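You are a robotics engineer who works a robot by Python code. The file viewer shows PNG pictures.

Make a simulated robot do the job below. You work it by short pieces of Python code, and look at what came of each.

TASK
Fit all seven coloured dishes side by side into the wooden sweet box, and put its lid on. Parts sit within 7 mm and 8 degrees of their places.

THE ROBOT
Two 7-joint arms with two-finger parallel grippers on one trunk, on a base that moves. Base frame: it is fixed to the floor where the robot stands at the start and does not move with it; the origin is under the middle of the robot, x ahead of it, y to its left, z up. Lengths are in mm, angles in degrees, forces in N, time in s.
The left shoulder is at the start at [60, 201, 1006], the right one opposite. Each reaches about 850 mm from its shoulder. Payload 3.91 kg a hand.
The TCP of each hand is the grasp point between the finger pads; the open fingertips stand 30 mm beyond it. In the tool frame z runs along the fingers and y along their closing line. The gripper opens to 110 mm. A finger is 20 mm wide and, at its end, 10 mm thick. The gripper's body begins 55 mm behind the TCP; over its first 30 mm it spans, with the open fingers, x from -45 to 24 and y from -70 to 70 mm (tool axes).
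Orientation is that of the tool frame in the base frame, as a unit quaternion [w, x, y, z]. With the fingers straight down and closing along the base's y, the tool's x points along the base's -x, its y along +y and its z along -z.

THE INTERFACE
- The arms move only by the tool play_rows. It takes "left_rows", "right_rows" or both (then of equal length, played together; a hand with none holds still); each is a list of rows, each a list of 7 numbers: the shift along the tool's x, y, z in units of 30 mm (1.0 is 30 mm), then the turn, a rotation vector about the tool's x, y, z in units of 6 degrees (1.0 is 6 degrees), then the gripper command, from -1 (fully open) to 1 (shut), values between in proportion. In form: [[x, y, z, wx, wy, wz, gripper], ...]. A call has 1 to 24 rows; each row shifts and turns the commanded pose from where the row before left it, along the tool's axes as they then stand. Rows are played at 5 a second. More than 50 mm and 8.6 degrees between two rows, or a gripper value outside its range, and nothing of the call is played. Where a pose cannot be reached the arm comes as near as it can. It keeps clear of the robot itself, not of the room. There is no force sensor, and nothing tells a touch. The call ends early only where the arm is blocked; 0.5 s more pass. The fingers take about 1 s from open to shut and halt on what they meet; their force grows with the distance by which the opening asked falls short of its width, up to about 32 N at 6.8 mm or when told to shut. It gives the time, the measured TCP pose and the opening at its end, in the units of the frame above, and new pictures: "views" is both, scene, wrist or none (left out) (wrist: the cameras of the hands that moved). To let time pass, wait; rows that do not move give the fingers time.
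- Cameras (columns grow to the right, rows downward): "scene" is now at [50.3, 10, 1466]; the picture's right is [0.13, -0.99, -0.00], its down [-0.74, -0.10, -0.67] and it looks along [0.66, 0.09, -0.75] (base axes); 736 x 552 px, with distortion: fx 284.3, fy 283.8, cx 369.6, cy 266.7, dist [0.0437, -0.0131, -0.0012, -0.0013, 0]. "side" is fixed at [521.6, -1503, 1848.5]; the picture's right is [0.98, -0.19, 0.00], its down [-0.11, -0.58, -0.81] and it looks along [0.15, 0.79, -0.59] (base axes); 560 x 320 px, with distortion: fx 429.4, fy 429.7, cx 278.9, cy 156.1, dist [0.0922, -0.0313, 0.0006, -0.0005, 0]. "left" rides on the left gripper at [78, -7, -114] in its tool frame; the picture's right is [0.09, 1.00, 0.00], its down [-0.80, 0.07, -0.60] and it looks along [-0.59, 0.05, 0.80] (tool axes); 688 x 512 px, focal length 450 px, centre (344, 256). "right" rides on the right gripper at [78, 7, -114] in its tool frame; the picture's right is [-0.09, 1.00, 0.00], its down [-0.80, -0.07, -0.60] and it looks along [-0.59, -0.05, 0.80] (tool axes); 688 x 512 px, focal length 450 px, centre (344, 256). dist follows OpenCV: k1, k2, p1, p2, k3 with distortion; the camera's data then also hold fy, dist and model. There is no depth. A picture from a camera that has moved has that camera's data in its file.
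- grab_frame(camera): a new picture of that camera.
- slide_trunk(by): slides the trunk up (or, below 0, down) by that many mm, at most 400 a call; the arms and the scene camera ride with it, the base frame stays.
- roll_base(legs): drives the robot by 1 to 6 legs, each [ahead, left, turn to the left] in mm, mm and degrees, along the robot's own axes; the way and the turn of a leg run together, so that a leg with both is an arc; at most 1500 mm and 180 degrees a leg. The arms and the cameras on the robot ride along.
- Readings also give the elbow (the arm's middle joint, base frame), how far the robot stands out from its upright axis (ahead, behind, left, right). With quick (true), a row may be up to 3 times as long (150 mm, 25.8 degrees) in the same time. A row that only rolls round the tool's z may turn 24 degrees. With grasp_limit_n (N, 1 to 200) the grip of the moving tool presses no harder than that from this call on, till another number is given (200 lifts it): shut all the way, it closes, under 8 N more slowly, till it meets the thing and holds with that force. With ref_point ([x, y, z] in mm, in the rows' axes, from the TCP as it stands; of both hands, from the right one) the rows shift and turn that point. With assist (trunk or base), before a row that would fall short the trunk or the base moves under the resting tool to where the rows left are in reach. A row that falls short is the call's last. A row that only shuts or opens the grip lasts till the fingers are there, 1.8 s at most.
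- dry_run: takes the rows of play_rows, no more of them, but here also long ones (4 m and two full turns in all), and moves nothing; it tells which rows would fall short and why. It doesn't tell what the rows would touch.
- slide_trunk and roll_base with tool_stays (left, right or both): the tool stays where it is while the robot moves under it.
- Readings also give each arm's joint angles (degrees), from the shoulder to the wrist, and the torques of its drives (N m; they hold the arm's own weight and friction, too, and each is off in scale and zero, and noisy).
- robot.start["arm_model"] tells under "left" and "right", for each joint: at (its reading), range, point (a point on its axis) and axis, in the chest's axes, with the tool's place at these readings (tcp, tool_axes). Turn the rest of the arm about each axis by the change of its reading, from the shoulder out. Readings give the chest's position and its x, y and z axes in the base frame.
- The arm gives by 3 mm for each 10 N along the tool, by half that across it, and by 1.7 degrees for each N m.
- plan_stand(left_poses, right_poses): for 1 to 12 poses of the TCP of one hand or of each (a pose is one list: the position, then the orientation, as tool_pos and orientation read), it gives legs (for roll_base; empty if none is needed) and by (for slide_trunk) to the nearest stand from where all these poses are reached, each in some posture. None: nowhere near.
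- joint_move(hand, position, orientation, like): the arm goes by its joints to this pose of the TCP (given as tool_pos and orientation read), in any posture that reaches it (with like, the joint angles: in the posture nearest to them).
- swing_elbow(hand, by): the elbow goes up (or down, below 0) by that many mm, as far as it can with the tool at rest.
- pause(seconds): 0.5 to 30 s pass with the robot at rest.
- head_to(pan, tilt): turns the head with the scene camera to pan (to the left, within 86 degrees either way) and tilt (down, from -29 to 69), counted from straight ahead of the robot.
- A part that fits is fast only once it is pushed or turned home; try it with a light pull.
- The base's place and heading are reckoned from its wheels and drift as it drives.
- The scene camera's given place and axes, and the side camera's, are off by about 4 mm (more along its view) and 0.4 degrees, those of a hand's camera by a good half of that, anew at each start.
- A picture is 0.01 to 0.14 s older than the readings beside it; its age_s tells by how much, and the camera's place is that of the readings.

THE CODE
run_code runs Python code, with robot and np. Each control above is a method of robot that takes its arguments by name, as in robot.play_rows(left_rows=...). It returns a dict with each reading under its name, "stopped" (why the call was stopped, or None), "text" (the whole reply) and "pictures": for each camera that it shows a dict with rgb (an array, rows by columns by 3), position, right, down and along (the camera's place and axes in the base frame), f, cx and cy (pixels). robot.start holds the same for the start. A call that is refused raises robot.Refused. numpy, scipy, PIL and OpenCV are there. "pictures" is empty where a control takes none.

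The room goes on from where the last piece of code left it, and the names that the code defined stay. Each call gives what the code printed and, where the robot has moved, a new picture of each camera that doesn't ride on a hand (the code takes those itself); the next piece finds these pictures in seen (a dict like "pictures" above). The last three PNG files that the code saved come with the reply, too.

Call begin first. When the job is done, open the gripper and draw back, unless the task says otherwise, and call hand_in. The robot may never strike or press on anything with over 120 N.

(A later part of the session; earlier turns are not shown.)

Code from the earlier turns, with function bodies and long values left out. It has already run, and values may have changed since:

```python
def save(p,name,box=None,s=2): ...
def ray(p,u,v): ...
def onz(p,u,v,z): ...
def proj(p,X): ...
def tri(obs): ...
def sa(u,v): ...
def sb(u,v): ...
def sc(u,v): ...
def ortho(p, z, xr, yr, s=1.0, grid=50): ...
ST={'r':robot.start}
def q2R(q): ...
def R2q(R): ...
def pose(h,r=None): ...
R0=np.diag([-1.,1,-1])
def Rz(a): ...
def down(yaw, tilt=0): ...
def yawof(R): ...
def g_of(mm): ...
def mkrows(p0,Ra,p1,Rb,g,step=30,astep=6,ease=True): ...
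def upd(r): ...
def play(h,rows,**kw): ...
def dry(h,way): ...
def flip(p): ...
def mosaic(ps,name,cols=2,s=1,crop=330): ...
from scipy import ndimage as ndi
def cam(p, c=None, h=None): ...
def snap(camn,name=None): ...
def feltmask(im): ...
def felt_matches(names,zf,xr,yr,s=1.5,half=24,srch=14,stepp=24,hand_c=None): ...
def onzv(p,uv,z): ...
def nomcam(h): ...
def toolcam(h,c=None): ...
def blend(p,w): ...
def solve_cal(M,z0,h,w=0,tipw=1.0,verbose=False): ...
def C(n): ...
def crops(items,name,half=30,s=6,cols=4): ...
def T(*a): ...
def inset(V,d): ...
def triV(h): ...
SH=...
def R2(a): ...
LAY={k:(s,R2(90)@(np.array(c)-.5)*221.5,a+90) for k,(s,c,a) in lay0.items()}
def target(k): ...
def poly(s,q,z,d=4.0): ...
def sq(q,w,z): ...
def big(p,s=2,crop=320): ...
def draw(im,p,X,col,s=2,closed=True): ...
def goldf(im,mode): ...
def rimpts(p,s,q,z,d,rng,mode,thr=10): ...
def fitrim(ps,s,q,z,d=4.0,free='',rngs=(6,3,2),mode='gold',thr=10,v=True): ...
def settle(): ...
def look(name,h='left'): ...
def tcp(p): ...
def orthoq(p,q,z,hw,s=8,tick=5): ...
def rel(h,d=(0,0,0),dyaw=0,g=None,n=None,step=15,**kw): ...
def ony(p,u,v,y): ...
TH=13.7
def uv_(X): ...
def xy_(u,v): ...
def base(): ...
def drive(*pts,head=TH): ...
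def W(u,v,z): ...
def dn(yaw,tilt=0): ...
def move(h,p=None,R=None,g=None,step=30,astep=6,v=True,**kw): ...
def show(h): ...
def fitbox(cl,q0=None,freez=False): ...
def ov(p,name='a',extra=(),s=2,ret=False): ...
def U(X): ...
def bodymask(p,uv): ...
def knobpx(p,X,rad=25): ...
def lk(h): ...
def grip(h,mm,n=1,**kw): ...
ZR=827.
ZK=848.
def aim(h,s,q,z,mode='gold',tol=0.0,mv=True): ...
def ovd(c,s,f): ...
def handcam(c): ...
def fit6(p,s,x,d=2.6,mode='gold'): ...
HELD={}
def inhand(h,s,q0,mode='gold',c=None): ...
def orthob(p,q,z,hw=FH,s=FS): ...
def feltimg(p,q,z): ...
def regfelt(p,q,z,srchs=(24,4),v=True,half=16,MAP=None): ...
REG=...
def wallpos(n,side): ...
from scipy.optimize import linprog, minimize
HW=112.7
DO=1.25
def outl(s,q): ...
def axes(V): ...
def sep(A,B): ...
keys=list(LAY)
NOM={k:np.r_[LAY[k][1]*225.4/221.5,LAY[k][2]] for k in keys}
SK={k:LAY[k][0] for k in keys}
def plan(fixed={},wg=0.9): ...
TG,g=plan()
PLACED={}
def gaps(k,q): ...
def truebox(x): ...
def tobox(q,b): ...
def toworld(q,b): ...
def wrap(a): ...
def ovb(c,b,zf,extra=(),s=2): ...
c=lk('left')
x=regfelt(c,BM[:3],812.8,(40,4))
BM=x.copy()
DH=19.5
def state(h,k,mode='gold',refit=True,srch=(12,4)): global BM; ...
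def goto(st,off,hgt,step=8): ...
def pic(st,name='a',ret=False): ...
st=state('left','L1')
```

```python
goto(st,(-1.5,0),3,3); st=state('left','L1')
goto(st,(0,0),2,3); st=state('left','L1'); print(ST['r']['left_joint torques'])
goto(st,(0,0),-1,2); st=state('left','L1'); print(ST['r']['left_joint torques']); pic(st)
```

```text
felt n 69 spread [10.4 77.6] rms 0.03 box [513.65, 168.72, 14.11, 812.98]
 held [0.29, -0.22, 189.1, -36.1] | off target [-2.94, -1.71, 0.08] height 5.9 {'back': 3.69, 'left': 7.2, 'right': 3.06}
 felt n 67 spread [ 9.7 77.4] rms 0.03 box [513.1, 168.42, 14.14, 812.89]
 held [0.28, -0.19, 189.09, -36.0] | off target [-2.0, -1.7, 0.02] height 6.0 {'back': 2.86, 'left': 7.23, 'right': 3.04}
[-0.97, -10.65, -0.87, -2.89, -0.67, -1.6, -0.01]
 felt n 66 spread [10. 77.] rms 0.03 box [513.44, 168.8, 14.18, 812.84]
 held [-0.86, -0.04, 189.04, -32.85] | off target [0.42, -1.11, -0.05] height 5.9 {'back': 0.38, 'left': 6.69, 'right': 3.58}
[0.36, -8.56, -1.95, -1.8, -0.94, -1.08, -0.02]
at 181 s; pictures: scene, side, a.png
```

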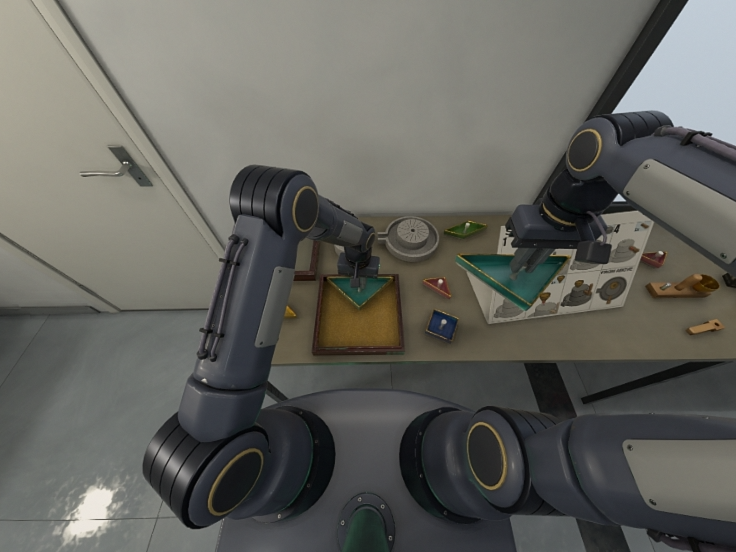

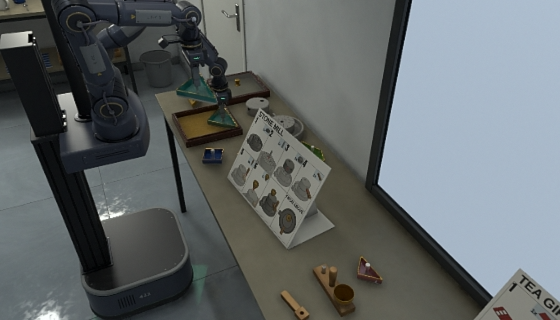

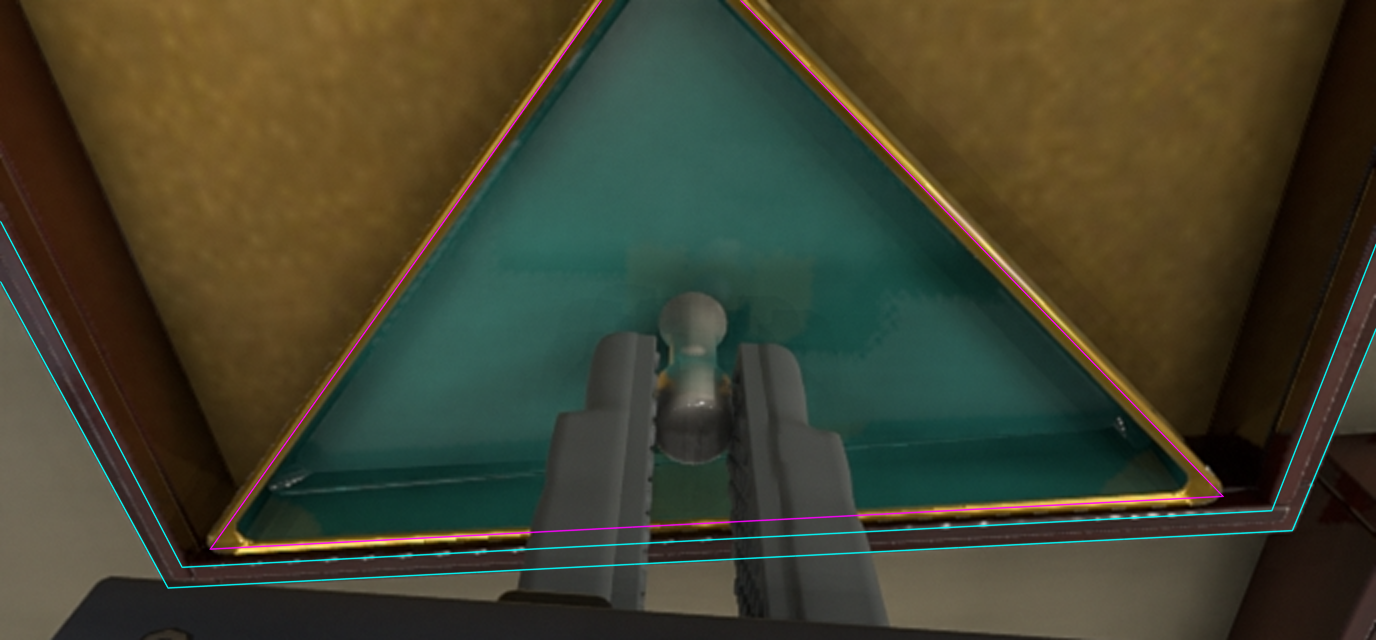

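```python
DH=25.4
rel('left',[0,0,10],step=5); st=state('left','L1'); print(ST['r']['left_joint torques']); print(inhand('left','L',HELD['left'][1],c=st['c'])[0])
```

```text
felt n 72 spread [10.6 74.8] rms 0.03 box [514.43, 167.78, 14.14, 813.06]
 held [-0.88, -0.13, 189.3, -32.72] | off target [0.73, 1.35, 0.26] height 0.1 {'back': -0.31, 'left': 4.04, 'right': 6.23}
[-3.16, -18.6, -0.15, -3.97, -0.54, -0.47, -0.02]
L fit [-0.89, -0.12, 189.29, -32.7, 2.6] n/edge [49, 59, 48] of 156 rms 0.12
 6dof [-0.96, -0.02, 189.14, -31.94, -0.43, 1.06]
[ -0.9  -0.1 189.3 -32.7   2.6]
at 182 s; pictures: scene, side
```

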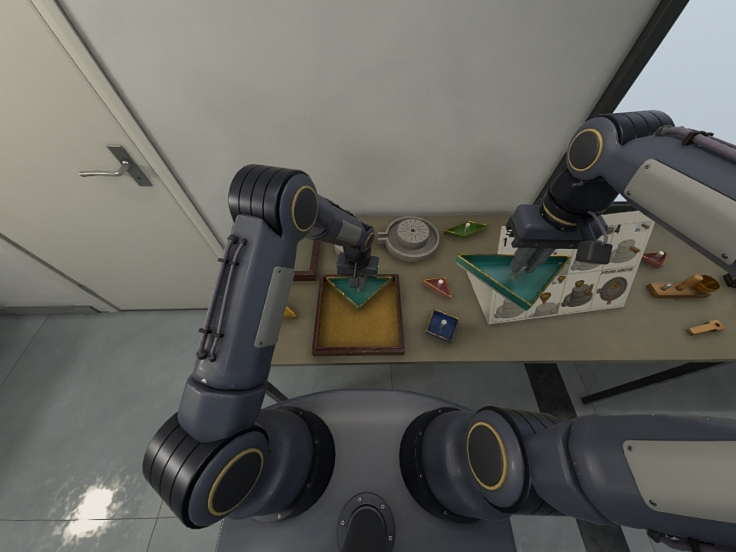

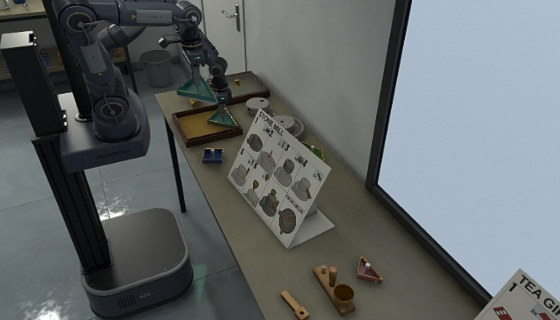

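```python
def trim(st,off,hgt,tol=0.5,n=5,mode='gold',gain=0.7,**kw):
    for i in range(n):
        d=TG[st['k']]+np.r_[off,0]-st['q']
        if np.abs(d[:2]).max()<tol and abs(d[2])<0.25 and abs(hgt-st['hgt'])<1.2: break
        g=gain if np.linalg.norm(d[:2])<3 else 1
        rel(st['h'],np.r_[R2(st['b'][2])@d[:2]*g,hgt-st['hgt']],d[2],step=6); st=state(st['h'],st['k'],mode,**kw)
    return st
st=trim(st,(0.2,0),1.0)
```

```text
felt n 64 spread [ 9.6 73.5] rms 0.02 box [514.36, 167.86, 14.14, 812.99]
 held [-0.89, -0.12, 189.29, -32.7] | off target [0.74, 1.38, 0.25] height 0.2 {'back': -0.3, 'left': 4.02, 'right': 6.25}
 felt n 56 spread [10.1 68.6] rms 0.03 box [514.65, 168.83, 14.2, 812.49]
 held [-0.92, -0.14, 189.69, -32.91] | off target [0.8, 2.27, 0.26] height 0.6 {'back': -0.39, 'left': 3.11, 'right': 7.15}
 felt n 69 spread [10.8 73.8] rms 0.03 box [514.11, 168.29, 14.2, 812.62]
 held [-0.94, -0.15, 189.97, -33.01] | off target [0.65, 0.62, 0.13] height 1.2 {'back': 0.02, 'left': 4.84, 'right': 5.42}
 felt n 65 spread [10.6 73.2] rms 0.02 box [513.92, 167.5, 14.19, 812.7]
 held [-0.99, -0.12, 189.97, -32.93] | off target [-0.63, -0.25, 0.04] height 1.2 {'back': 1.46, 'left': 5.77, 'right': 4.49}
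 felt n 62 spread [10.4 72.9] rms 0.04 box [514.16, 168.31, 14.19, 812.76]
 held [-0.98, -0.12, 189.98, -32.93] | off target [0.62, 0.04, 0.16] height 0.9 {'back': -0.02, 'left': 5.4, 'right': 4.86}
at 187 s; pictures: scene, side
```

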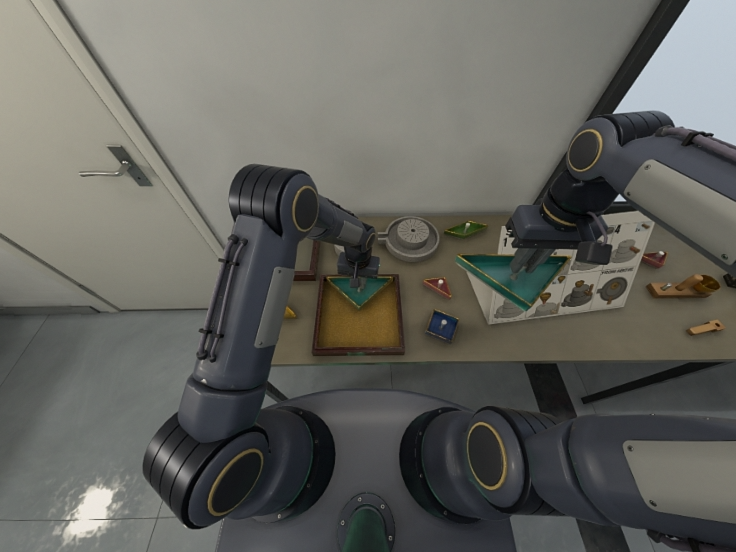

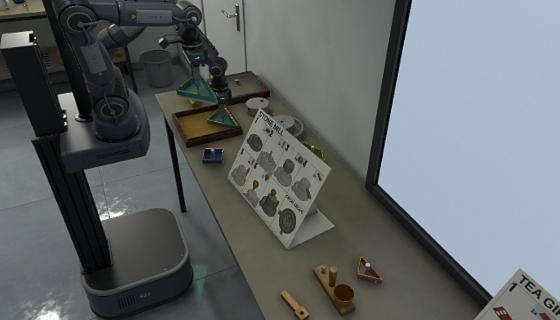

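```python
def survey(c,ks,srch=(12,4)):
    global BM
    x=regfelt(c,BM[:3],BM[3],srch)
    if x is None: x=BM.copy()
    BM=x.copy(); b=truebox(x)
    for k in ks:
        q0=toworld(PLACED.get(k,TG[k]),b)
        f=fitrim([c],SK[k],q0,x[3]+DH,2.6,rngs=(2.5,1.5),mode='lum' if k=='M' else 'gold',v=False); PLACED[k]=tobox(f,b)
        fz=fitrim([c],SK[k],f[:3],x[3]+DH,2.6,free='z',rngs=(1.5,),mode='lum' if k=='M' else 'gold',v=False)
        print(k,'off',np.round(PLACED[k]-TG[k],2).tolist(),'dz %.1f'%(fz[3]-x[3]-DH))
    for k in ks: print(k,gaps(k,PLACED[k]))
    return ovb(c,b,x[3],[(poly(SK[j],toworld(q,b),x[3]+DH,2.6),(255,0,255)) for j,q in PLACED.items()])
def release(st,op=26):
    h=st['h']; rel(h,[0,0,-st['hgt']-0.8],step=2); grip(h,op,2); PLACED[st['k']]=st['q'].copy()
    rel(h,[0,0,30],step=8); rel(h,[0,0,50],step=25)
release(st)
move('left',W(150,-404,1000),dn(0,-10),g=-1); save(survey(lk('left'),['L1']),'a',None,1)
move('left',W(100,-140,1150),dn(0))
```

```text
left uvz [ 150.9 -405.5 1000.4] yaw -0.4 z [-0.16, -0.039, -0.986] open 110.1 q [-33.0, 47.5, -12.0, 93.0, -6.2, 57.3, 29.6] elb [ -14.  -270.9 1407.4]
 felt n 595 spread [28.8 61.2] rms 0.02 box [513.8, 168.7, 14.16, 812.88]
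L1 off [0.6, -0.4, 0.19] dz 0.2
L1 {'back': -0.05, 'left': 5.83, 'right': 4.43}
left uvz [ 100.6 -139.6 1151.3] yaw 0.2 z [-0.009, -0.005, -1.0] open 110.1 q [-19.9, 5.3, -23.1, 105.6, -19.0, 70.0, 4.5] elb [-193.1 -116.6 1467.1]
at 196 s; pictures: scene, side, a.png
```

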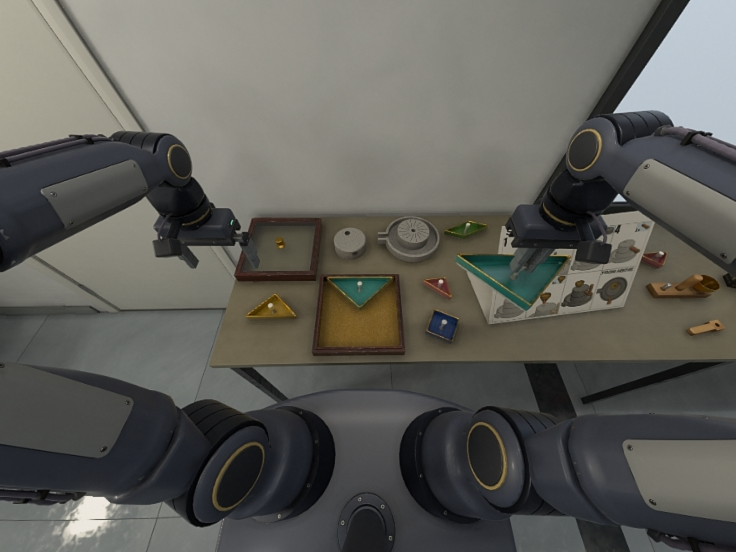

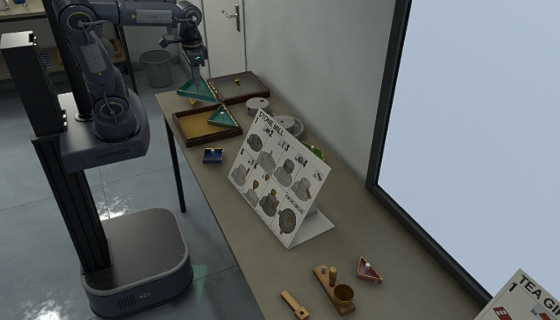

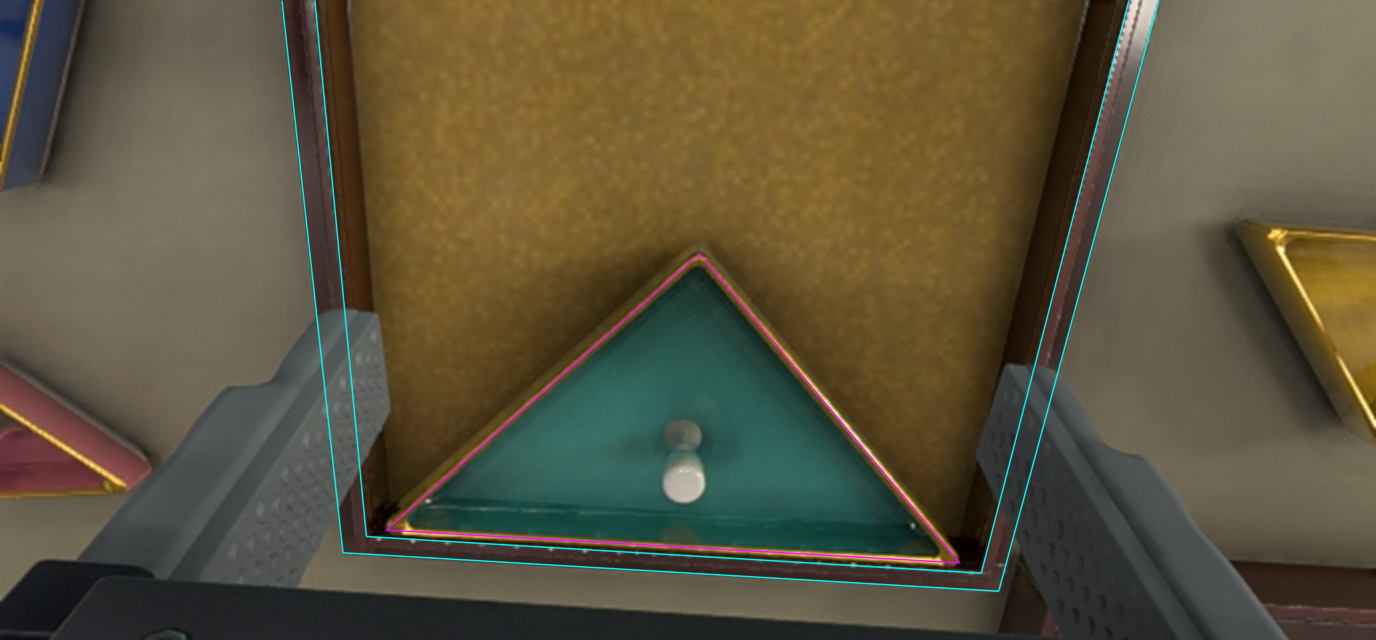

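```python
def gapsraw(k,q):
    V=outl(SK[k],q); d=[HW-V[:,0].max(),HW+V[:,0].min(),HW-V[:,1].max(),HW+V[:,1].min()]
    return np.array(d+[sep(V,outl(SK[j],qj))[0] for j,qj in PLACED.items() if j!=k])
def entry(k,cap=5):
    best=None
    for a in np.arange(-9,9.1,0.5):
        for b in np.arange(-9,9.1,0.5):
            g=gapsraw(k,TG[k]+[a,b,0]); s=min(g.min(),cap)-0.03*np.hypot(a,b)
            if best is None or s>best[0]: best=(s,a,b)
    o=np.array(best[1:]); print('entry',o,gaps(k,TG[k]+np.r_[o,0])); return o
def hover(h,k,off,hgt):
    s,f=HELD[h]; t=toworld(TG[k]+np.r_[off,0],truebox(BM)); yaw=TH+wrap(t[2]-f[2]-TH)
    return np.r_[t[:2]-R2(yaw)@f[:2],BM[3]+DH+hgt-f[3]],down(yaw)
TG,g=plan(PLACED,0.6); print(g)
off=entry('L2'); pp,R=hover('right','L2',off,70); print(U(pp),yawof(R)-TH)
move('right',W(140,-520,1180),dn(-30),v=False)
move('right',[pp[0],pp[1],1080],R,astep=5)
move('right',pp,R,step=25)
st=state('right','L2'); goto(st,off,36,15)
st=state('right','L2'); pic(st)
```

```text
3.679449538915518
entry [-2.   2.5] {'back': 6.89, 'front': 3.37, 'right': 3.1, 'L1': 3.36}
[ 140.1 -471.5  944.7] -90.7562211824123
right uvz [ 140.3 -471.1 1080.4] yaw -90.9 z [0.003, -0.01, -1.0] open 13.1 q [-27.9, 32.5, 0.9, 99.4, -21.5, 59.9, 131.7] elb [ -67.  -644.  1442.1]
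right uvz [ 140.7 -470.5  944.9] yaw -90.8 z [0.003, 0.0, -1.0] open 13.1 q [-24.3, 47.8, -2.6, 105.0, -27.4, 38.3, 135.8] elb [   2.4 -608.8 1395.9]
 felt n 38 spread [ 9.8 10.3] rms 0.01 box [513.39, 167.91, 14.28, 812.82]
 held [0.76, -0.06, 180.98, -36.65] | off target [-0.36, 3.63, -0.28] height 70.5 {'back': 5.43, 'front': 4.84, 'right': 3.72, 'L1': 1.17}
 felt n 43 spread [10.  10.9] rms 0.02 box [513.73, 167.73, 14.23, 811.8]
 held [0.6, 0.08, 180.96, -36.42] | off target [-2.21, 2.43, 0.18] height 36.5 {'back': 7.0, 'front': 3.27, 'right': 2.7, 'L1': 3.7}
at 207 s; pictures: scene, side, a.png
```

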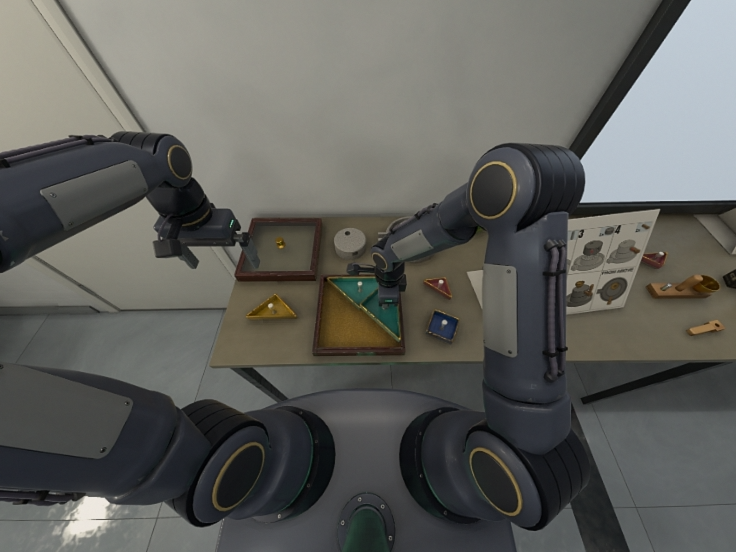

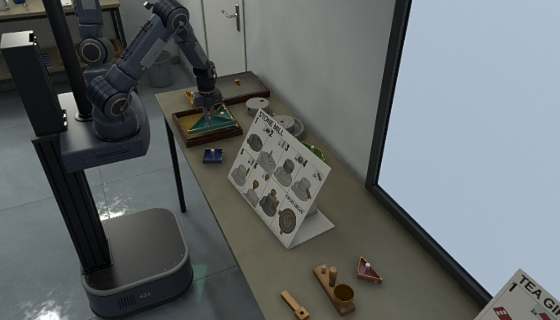

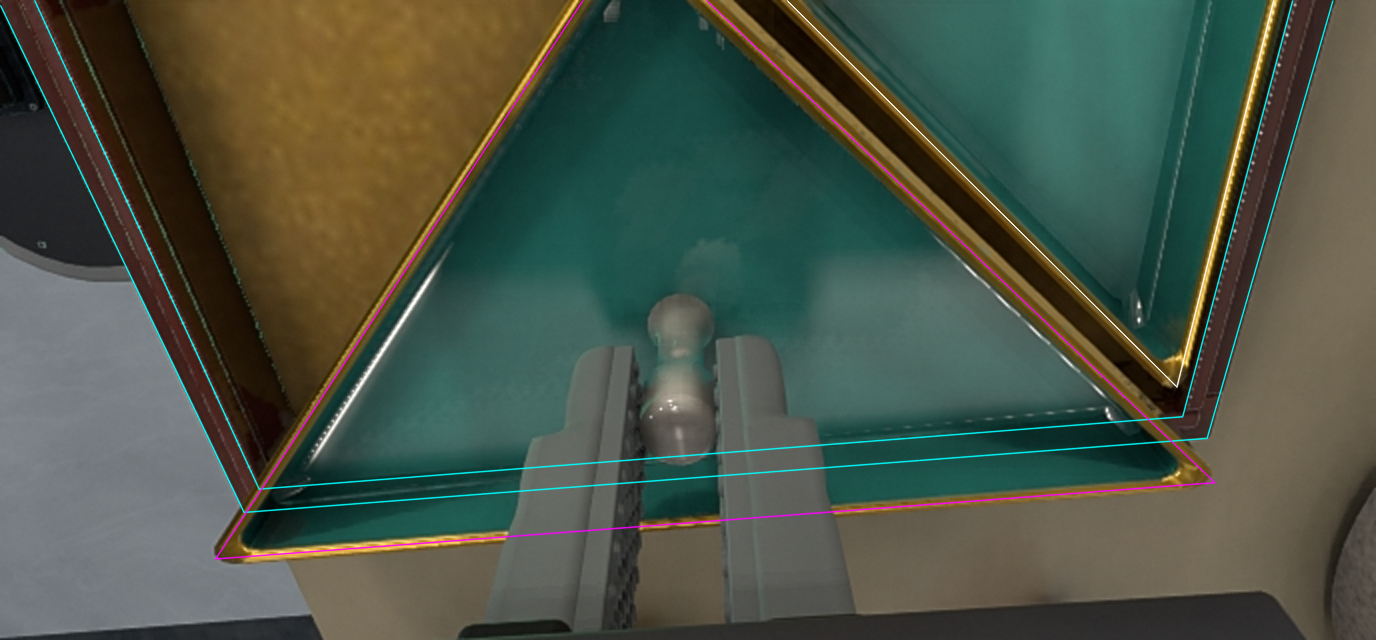

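```python
goto(st,off,22,5); st=state('right','L2'); print(ST['r']['right_joint torques'])
assert st['hgt']<24.5
goto(st,off,4,6); st=state('right','L2'); print(ST['r']['right_joint torques'])
assert st['hgt']<6.5
st=trim(st,(0,0),2,n=4); pic(st)
```

```text
felt n 47 spread [11.  11.4] rms 0.02 box [513.2, 167.73, 14.28, 812.17]
 held [0.59, 0.08, 180.97, -36.42] | off target [-2.19, 3.14, 0.19] height 22.7 {'back': 6.97, 'front': 3.3, 'right': 3.38, 'L1': 3.18}
[-5.25, -15.52, 1.53, -3.11, 0.05, -0.01, -0.01]
 felt n 51 spread [10.8 12. ] rms 0.02 box [513.06, 167.79, 14.29, 811.97]
 held [0.73, -0.02, 180.97, -36.51] | off target [-2.04, 2.41, -0.29] height 3.1 {'back': 7.11, 'front': 3.15, 'right': 2.47, 'L1': 3.21}
[-5.27, -15.81, 1.63, -2.9, 0.05, -0.01, 0.02]
 felt n 57 spread [11.6 13. ] rms 0.01 box [513.64, 167.35, 14.24, 812.13]
 held [0.76, -0.03, 180.98, -36.55] | off target [-0.25, 0.94, -0.23] height 1.7 {'back': 5.28, 'front': 4.98, 'right': 1.1, 'L1': 3.02}
 felt n 56 spread [12.2 12. ] rms 0.02 box [512.44, 167.19, 14.17, 812.0]
 held [0.71, 0.03, 180.96, -36.5] | off target [0.76, 0.55, 0.25] height 2.5 {'back': 3.98, 'front': 6.28, 'right': 0.67, 'L1': 2.84}
 felt n 55 spread [12.2 11.8] rms 0.02 box [513.22, 167.56, 14.18, 811.39]
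 held [0.79, -0.05, 180.96, -36.6] | off target [0.0, -0.09, 0.1] height 1.3 {'back': 4.83, 'front': 5.44, 'right': 0.31, 'L1': 3.86}
at 213 s; pictures: scene, side, a.png
```

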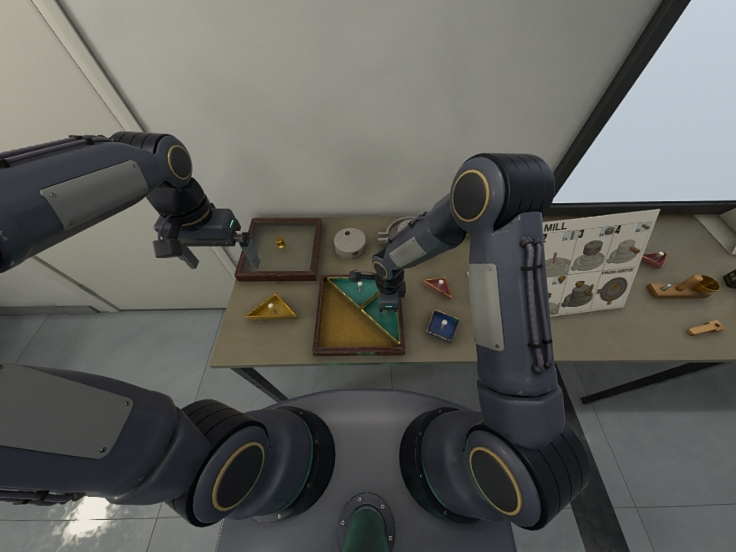

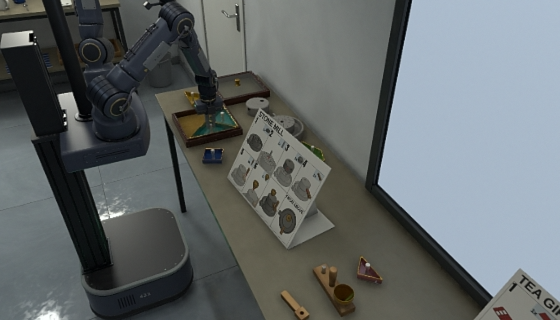

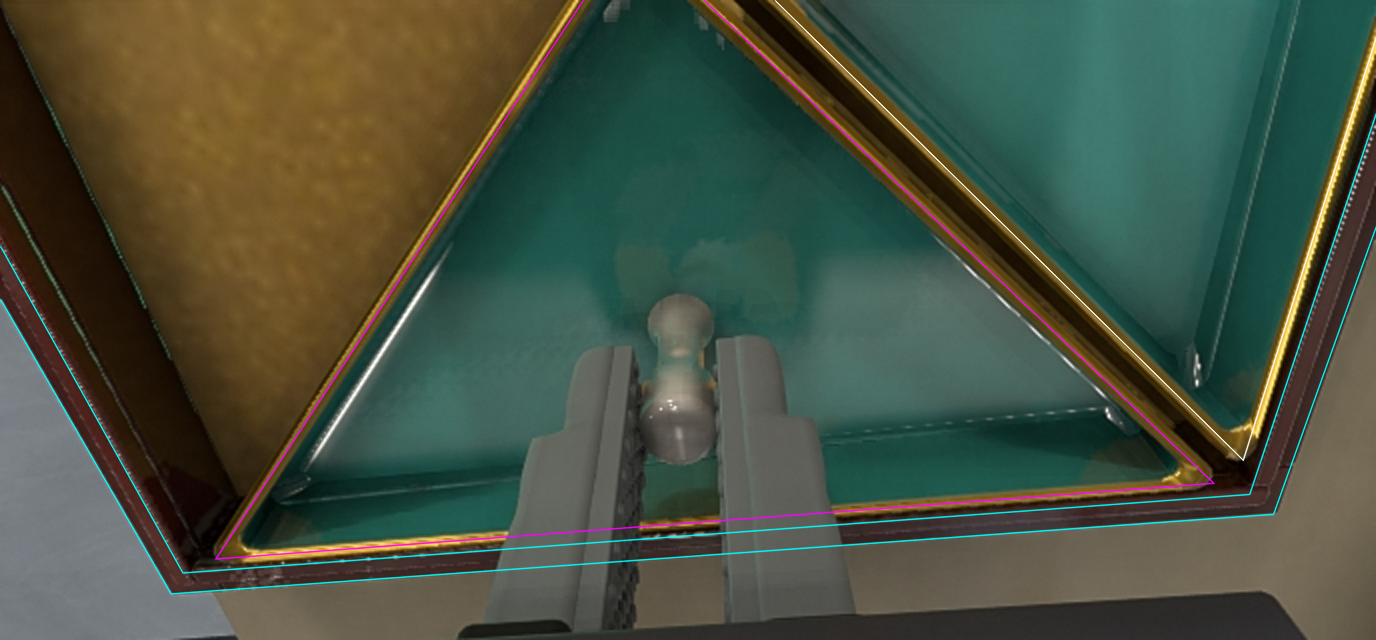

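```python
st=trim(st,(2.2,0),1.5,tol=0.7,n=3)
release(st)
move('right',W(130,-430,1040),dn(0,-15),g=-1); save(survey(lk('right'),['L1','L2']),'a',None,1)
```

```text
felt n 59 spread [13.  12.5] rms 0.02 box [513.02, 168.02, 14.26, 811.76]
 held [0.69, 0.01, 180.94, -36.55] | off target [1.98, -0.2, -0.01] height 2.2 {'back': 2.92, 'front': 7.34, 'right': 0.38, 'L1': 2.45}
right uvz [ 129.5 -429.9 1039. ] yaw 0.0 z [-0.25, -0.068, -0.966] open 110.0 q [-10.2, 48.8, 27.7, 89.4, -29.8, 74.1, 51.4] elb [  23.9 -663.8 1368.8]
 felt n 503 spread [31.9 40.3] rms 0.02 box [514.14, 169.15, 14.21, 813.06]
L1 off [-0.1, -0.05, -0.11] dz -0.0
L2 off [2.58, 0.01, 0.02] dz -0.5
L1 {'back': 0.25, 'left': 5.94, 'right': 4.32, 'L2': 1.89}
L2 {'back': 2.31, 'front': 7.96, 'right': 0.58, 'L1': 1.89}
at 222 s; pictures: scene, side, a.png
```

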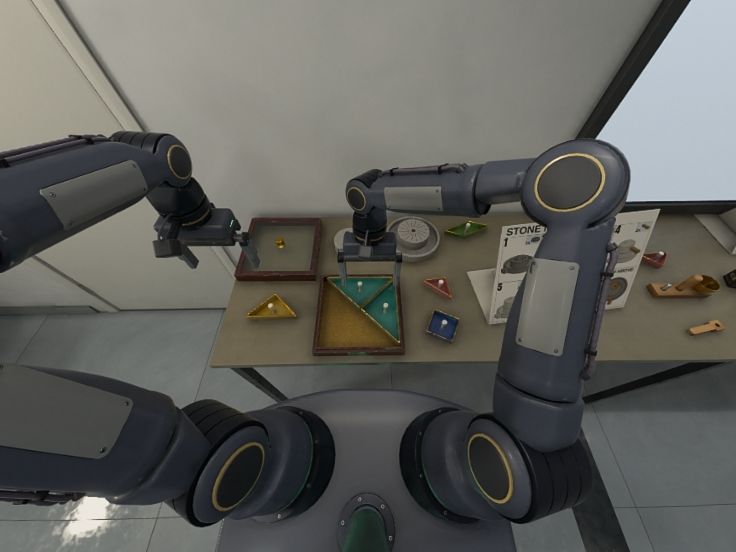

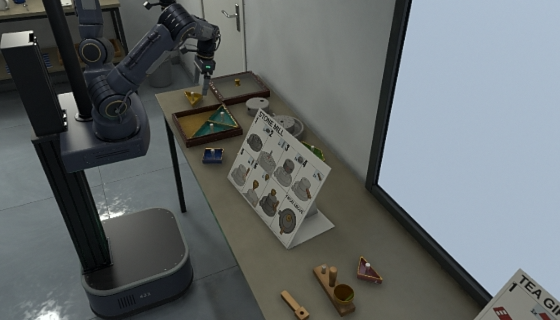

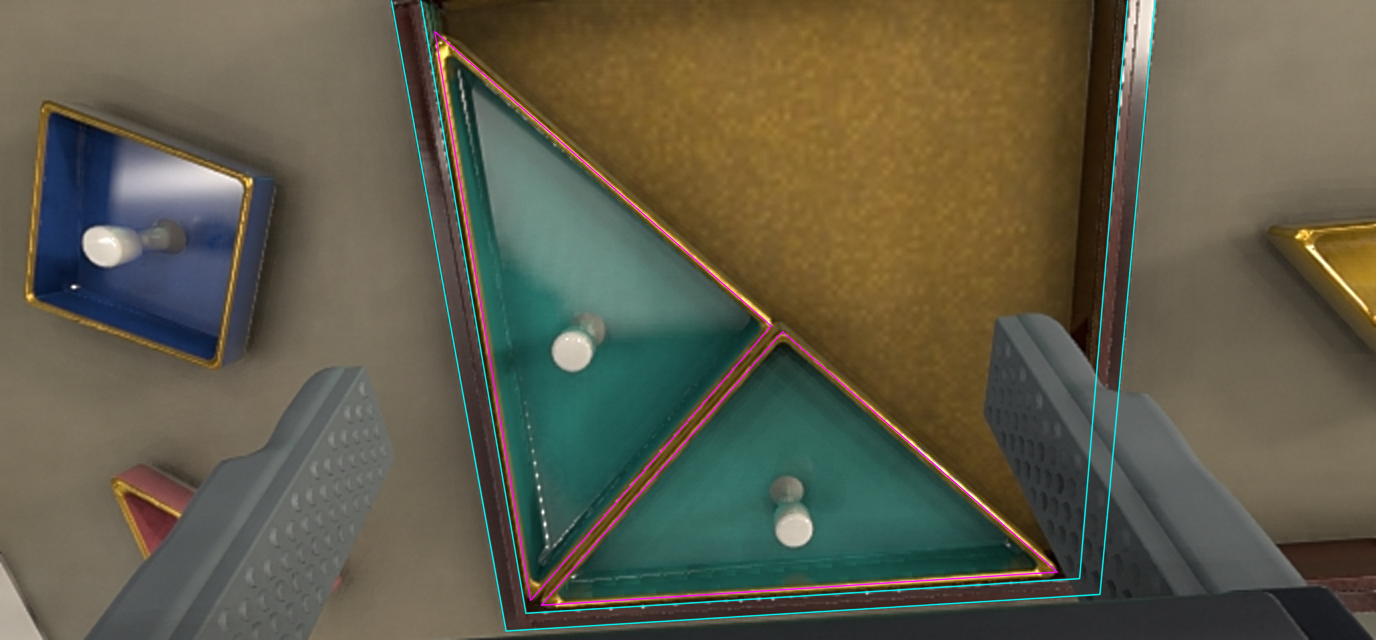

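```python
move('right',W(60,-560,1200),dn(0),v=False); move('right',W(50,-690,1200),dn(0))
move('left',W(60,-160,1200),dn(0))
r=drive((-285,-1125)); r=upd(robot.head_to(pan=0,tilt=45))
```

```text
right uvz [  48.  -688.4 1198.1] yaw 0.2 z [-0.0, 0.002, -1.0] open 110.0 q [15.7, -5.0, 20.5, 108.6, -18.6, 78.3, 8.1] elb [-257.8 -734.8 1465.2]
left uvz [  58.  -159.4 1200. ] yaw 0.3 z [-0.004, 0.003, -1.0] open 110.1 q [-25.0, -4.3, -17.9, 107.3, -21.9, 80.2, 12.4] elb [-246.3  -97.9 1460.5]
stopped None base [ 265.5 -619.8   13.8] uv [ -286.5 -1105.4] out [385.0, 287.0, 393.0, 375.0]
at 233 s; pictures: scene, side
```

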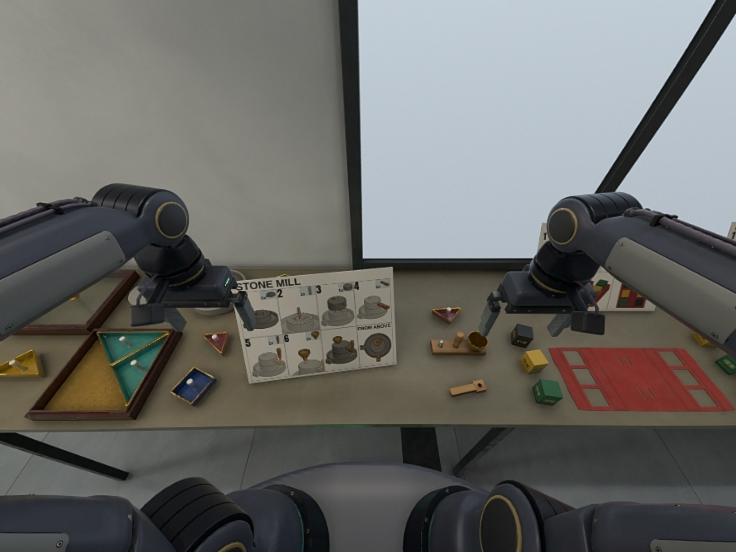

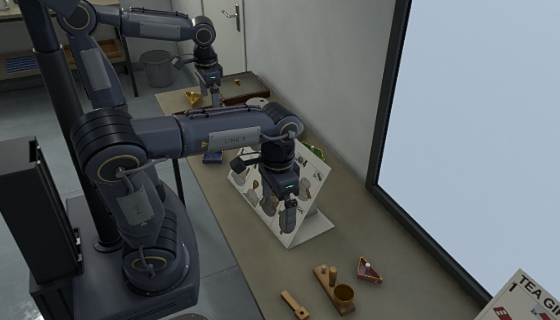

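```python
X,e=tri([(seen['scene'],460,335),sc(580,660)]); print('peg top',U(X),e)
r=drive((-105,-1100))
move('right',W(300,-1365,1120),dn(0),v=False)
move('right',W(320,-1365,1000),dn(0)); c=lk('right')
k=onz(c,*knobpx(c,W(334,-1362,ZK),40),ZK); print(U(k))
fR=fitrim([c],'S',[k[0],k[1],TH+183],ZR,2.6,rngs=(8,4,2)); print(uv_(fR),fR[2]-TH)
save(ovd(c,'S',fR),'a',None,1)
```

```text
peg top [  220.3 -1370.6   875.4] [array([-0.1, -0.5]), array([-0.3,  0.3])]
stopped None base [ 435.2 -573.    13.9] uv [ -110.5 -1100.1] out [386.0, 287.0, 394.0, 373.0]
right uvz [  318.9 -1369.2  1000.8] yaw -0.1 z [-0.002, 0.002, -1.0] open 110.0 q [16.7, 27.2, 12.7, 108.7, -35.3, 48.6, 19.5] elb [  100.6 -1445.7  1415.3]
[  334.8 -1368.6   848. ]
S fit [932.13, -728.24, 198.36, 827.0, 2.6] n/edge [22, 34, 22] of 78 rms 0.15
[  335.5 -1368.6] 184.6611460239145
at 239 s; pictures: scene, side, a.png
```

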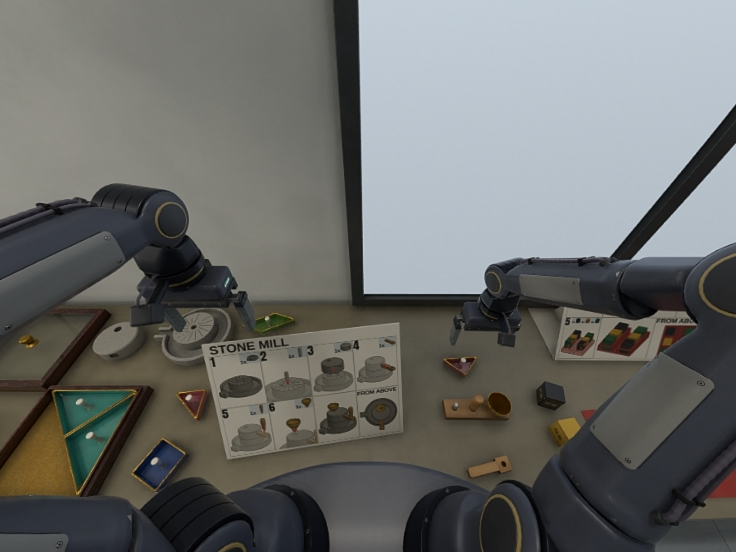

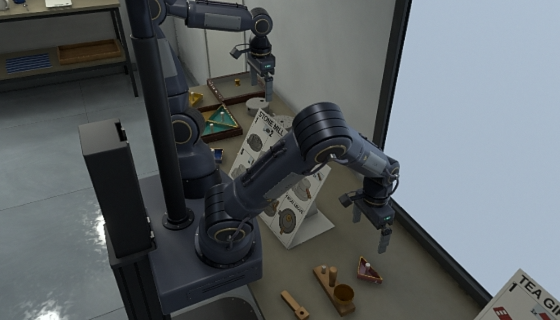

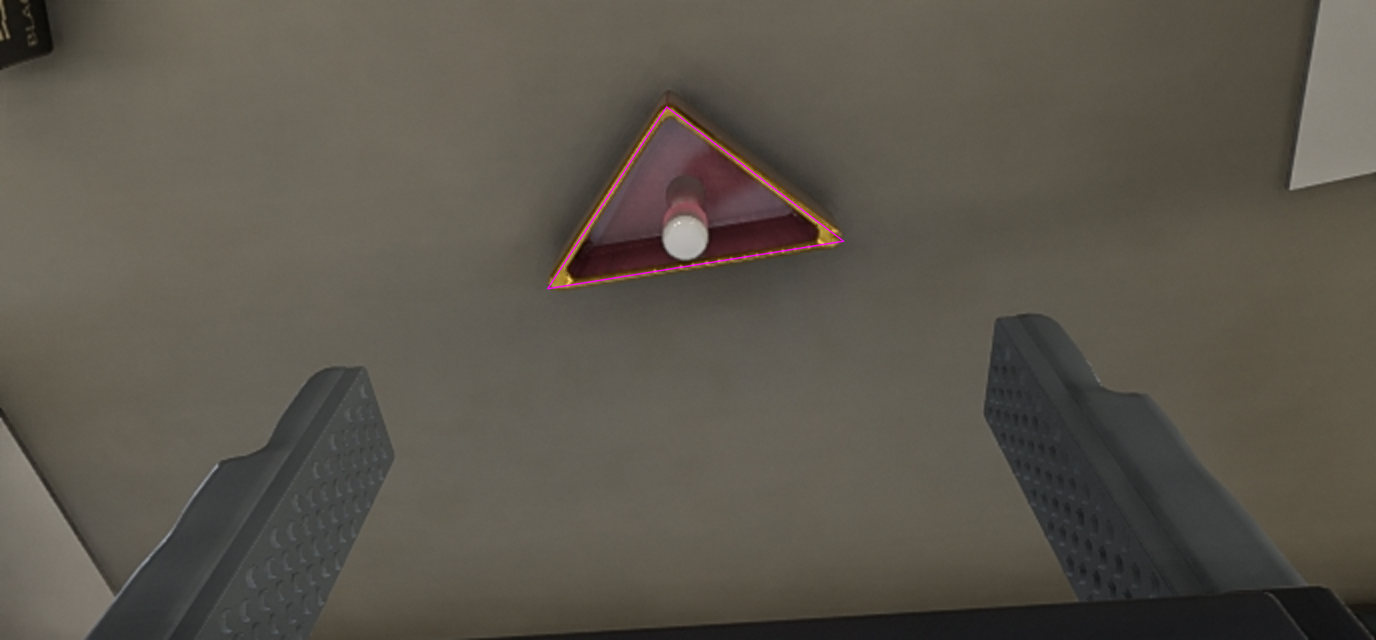

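```python
def pick(h,s,f,mode='gold'):
    zg=863 if h=='left' else 862
    grip(h,32)
    f,c1=aim(h,s,f,900,mode)
    f,c2=aim(h,s,f,zg,mode)
    f,c3=aim(h,s,f,zg,mode,mv=False); d=np.r_[f[:2],zg]-c3['tcp']
    assert np.linalg.norm(d)<5
    if np.linalg.norm(d)>1.5: rel(h,d*0.7)
    o=grip(h,0); print('opening',o); assert 10<o<16
    rel(h,[0,0,30],step=8)
    return inhand(h,s,[0,0,f[2]-yawof(pose(h)[1]),-36],mode)
fh,im1=pick('right','S',fR)
move('right',W(320,-1370,1050),dn(0),v=False); move('right',W(230,-1380,1200),dn(0))
move('left',W(380,-800,1180),dn(0),v=False)
move('left',W(455,-775,1130),dn(0),v=False)
move('left',W(460,-775,1030),dn(0),step=20); c=lk('left')
k=onz(c,*knobpx(c,W(471,-774,ZK),40),ZK); print(U(k))
fG=fitrim([c],'P',[k[0],k[1],TH-64.2],ZR,2.6,rngs=(8,4,2)); print(uv_(fG),fG[2]-TH)
save(np.vstack([im1,ovd(c,'P',fG)]),'a',None,1)
```

```text
S fit [932.68, -729.06, 198.47, 827.0, 2.6] n/edge [22, 34, 22] of 78 rms 0.15
 knob-centroid [-0.6 -0. ] z free 826.9 delta [  15.9    3.1 -100.7] tcp z 1000.7
S fit [932.13, -728.06, 198.41, 827.0, 2.6] n/edge [22, 23, 22] of 68 rms 0.19
 knob-centroid [-0.9 -0.2] z free 827.0 delta [ -0.3  -1.6 -37.3] tcp z 899.3
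S fit [932.77, -727.81, 198.37, 827.0, 2.6] n/edge [13, 15, 22] of 51 rms 0.22
 knob-centroid [2.1 0.1] z free 827.4 delta [1.1 1.  0.9] tcp z 861.1
opening 12.7
S fit [0.11, -0.09, 184.47, -35.14, 2.6] n/edge [22, 14, 22] of 58 rms 0.20
 6dof [0.51, -0.22, 184.66, -36.19, 0.48, -1.78]
right uvz [  229.6 -1378.5  1201.8] yaw -0.0 z [-0.0, 0.002, -1.0] open 12.7 q [15.1, -4.7, 17.0, 106.5, -19.0, 79.2, 6.0] elb [  -76.7 -1412.7  1464. ]
left uvz [ 461.8 -776.1 1028.3] yaw 0.1 z [-0.0, 0.004, -1.0] open 110.1 q [-1.5, 44.7, -19.4, 69.6, -7.0, 63.1, -9.3] elb [ 183.7 -821.4 1374.7]
[ 467.5 -775.4  848. ]
P fit [920.42, -120.83, -50.42, 827.0, 2.6] n/edge [23, 36, 23, 36] of 118 rms 0.10
[ 468.  -775.7] -64.12177712886555
at 258 s; pictures: scene, side, a.png
```

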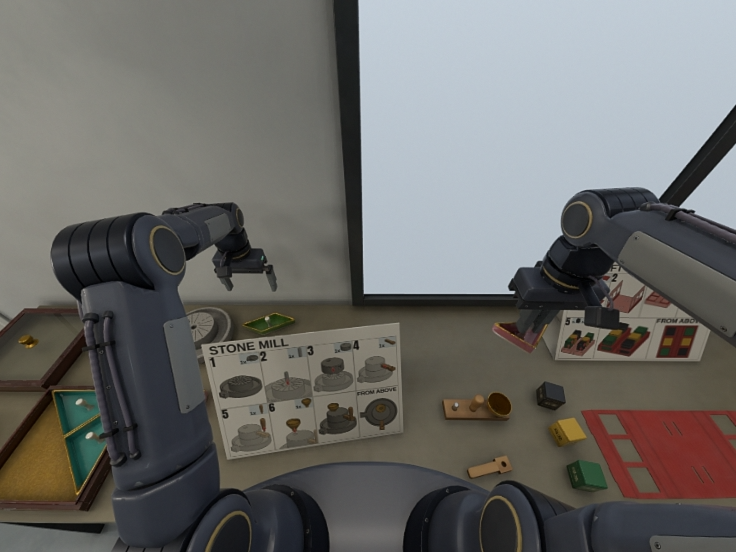

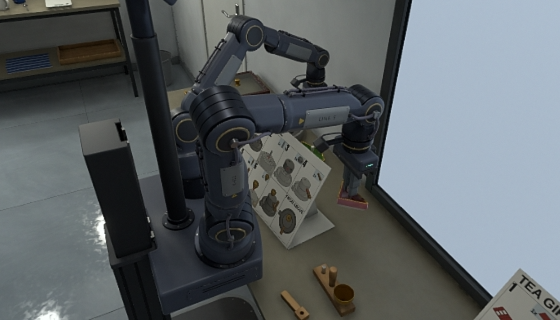

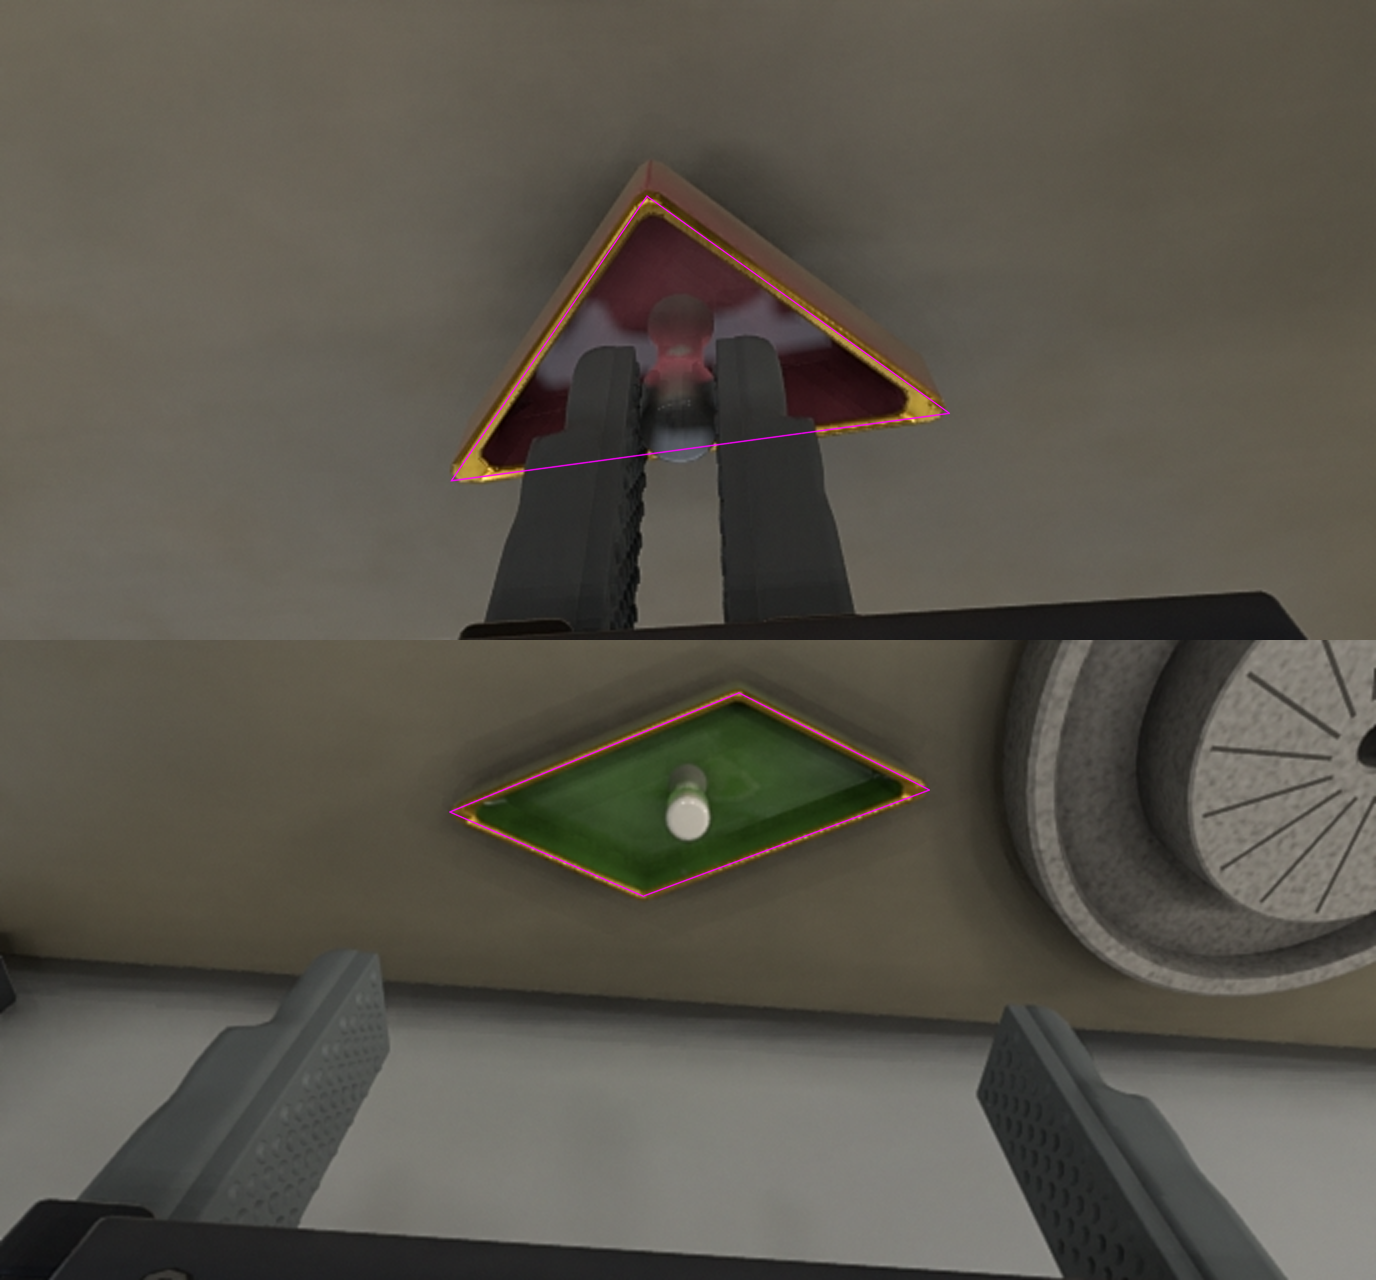

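```python
fh,im1=pick('left','P',fG); save(im1,'a',None,1)
move('left',W(455,-778,1000),dn(0),step=25,v=False)
move('left',W(440,-785,1190),dn(0),step=30,v=False)
move('left',W(240,-830,1200),dn(0),step=30)
r=drive((-290,-1100),(-290,-395))
r=upd(robot.head_to(pan=0,tilt=55))
```

```text
P fit [920.62, -120.13, -50.37, 827.0, 2.6] n/edge [23, 36, 23, 36] of 118 rms 0.08
 knob-centroid [-0.6  0.2] z free 827.1 delta [   6.     1.3 -127.8] tcp z 1027.8
P fit [920.63, -120.05, -50.4, 827.0, 2.6] n/edge [23, 36, 16, 33] of 109 rms 0.14
 knob-centroid [-1.8  0.4] z free 826.5 delta [ -2.7  -0.1 -36.5] tcp z 899.5
P fit [920.37, -120.22, -50.26, 827.0, 2.6] n/edge [23, 36, 14, 28] of 101 rms 0.26
 knob-centroid [-6.  -0.7] z free 825.9 delta [ 0.5 -0.6  1.4] tcp z 861.6
opening 13.1
P fit [1.0, -0.26, -63.84, -36.17, 2.6] n/edge [23, 36, 20, 27] of 106 rms 0.14
 6dof [1.02, -0.24, -63.88, -36.25, 0.04, -0.4]
left uvz [ 241.2 -828.8 1202. ] yaw 0.4 z [0.0, -0.002, -1.0] open 13.1 q [-23.0, -2.0, -17.8, 104.7, -20.9, 79.7, 9.5] elb [ -61.8 -777.7 1465.8]
stopped None base [83.1 67.3 14.9] uv [-300.9 -394.7] out [399.0, 287.0, 386.0, 373.0]
at 281 s; pictures: scene, side, a.png
```

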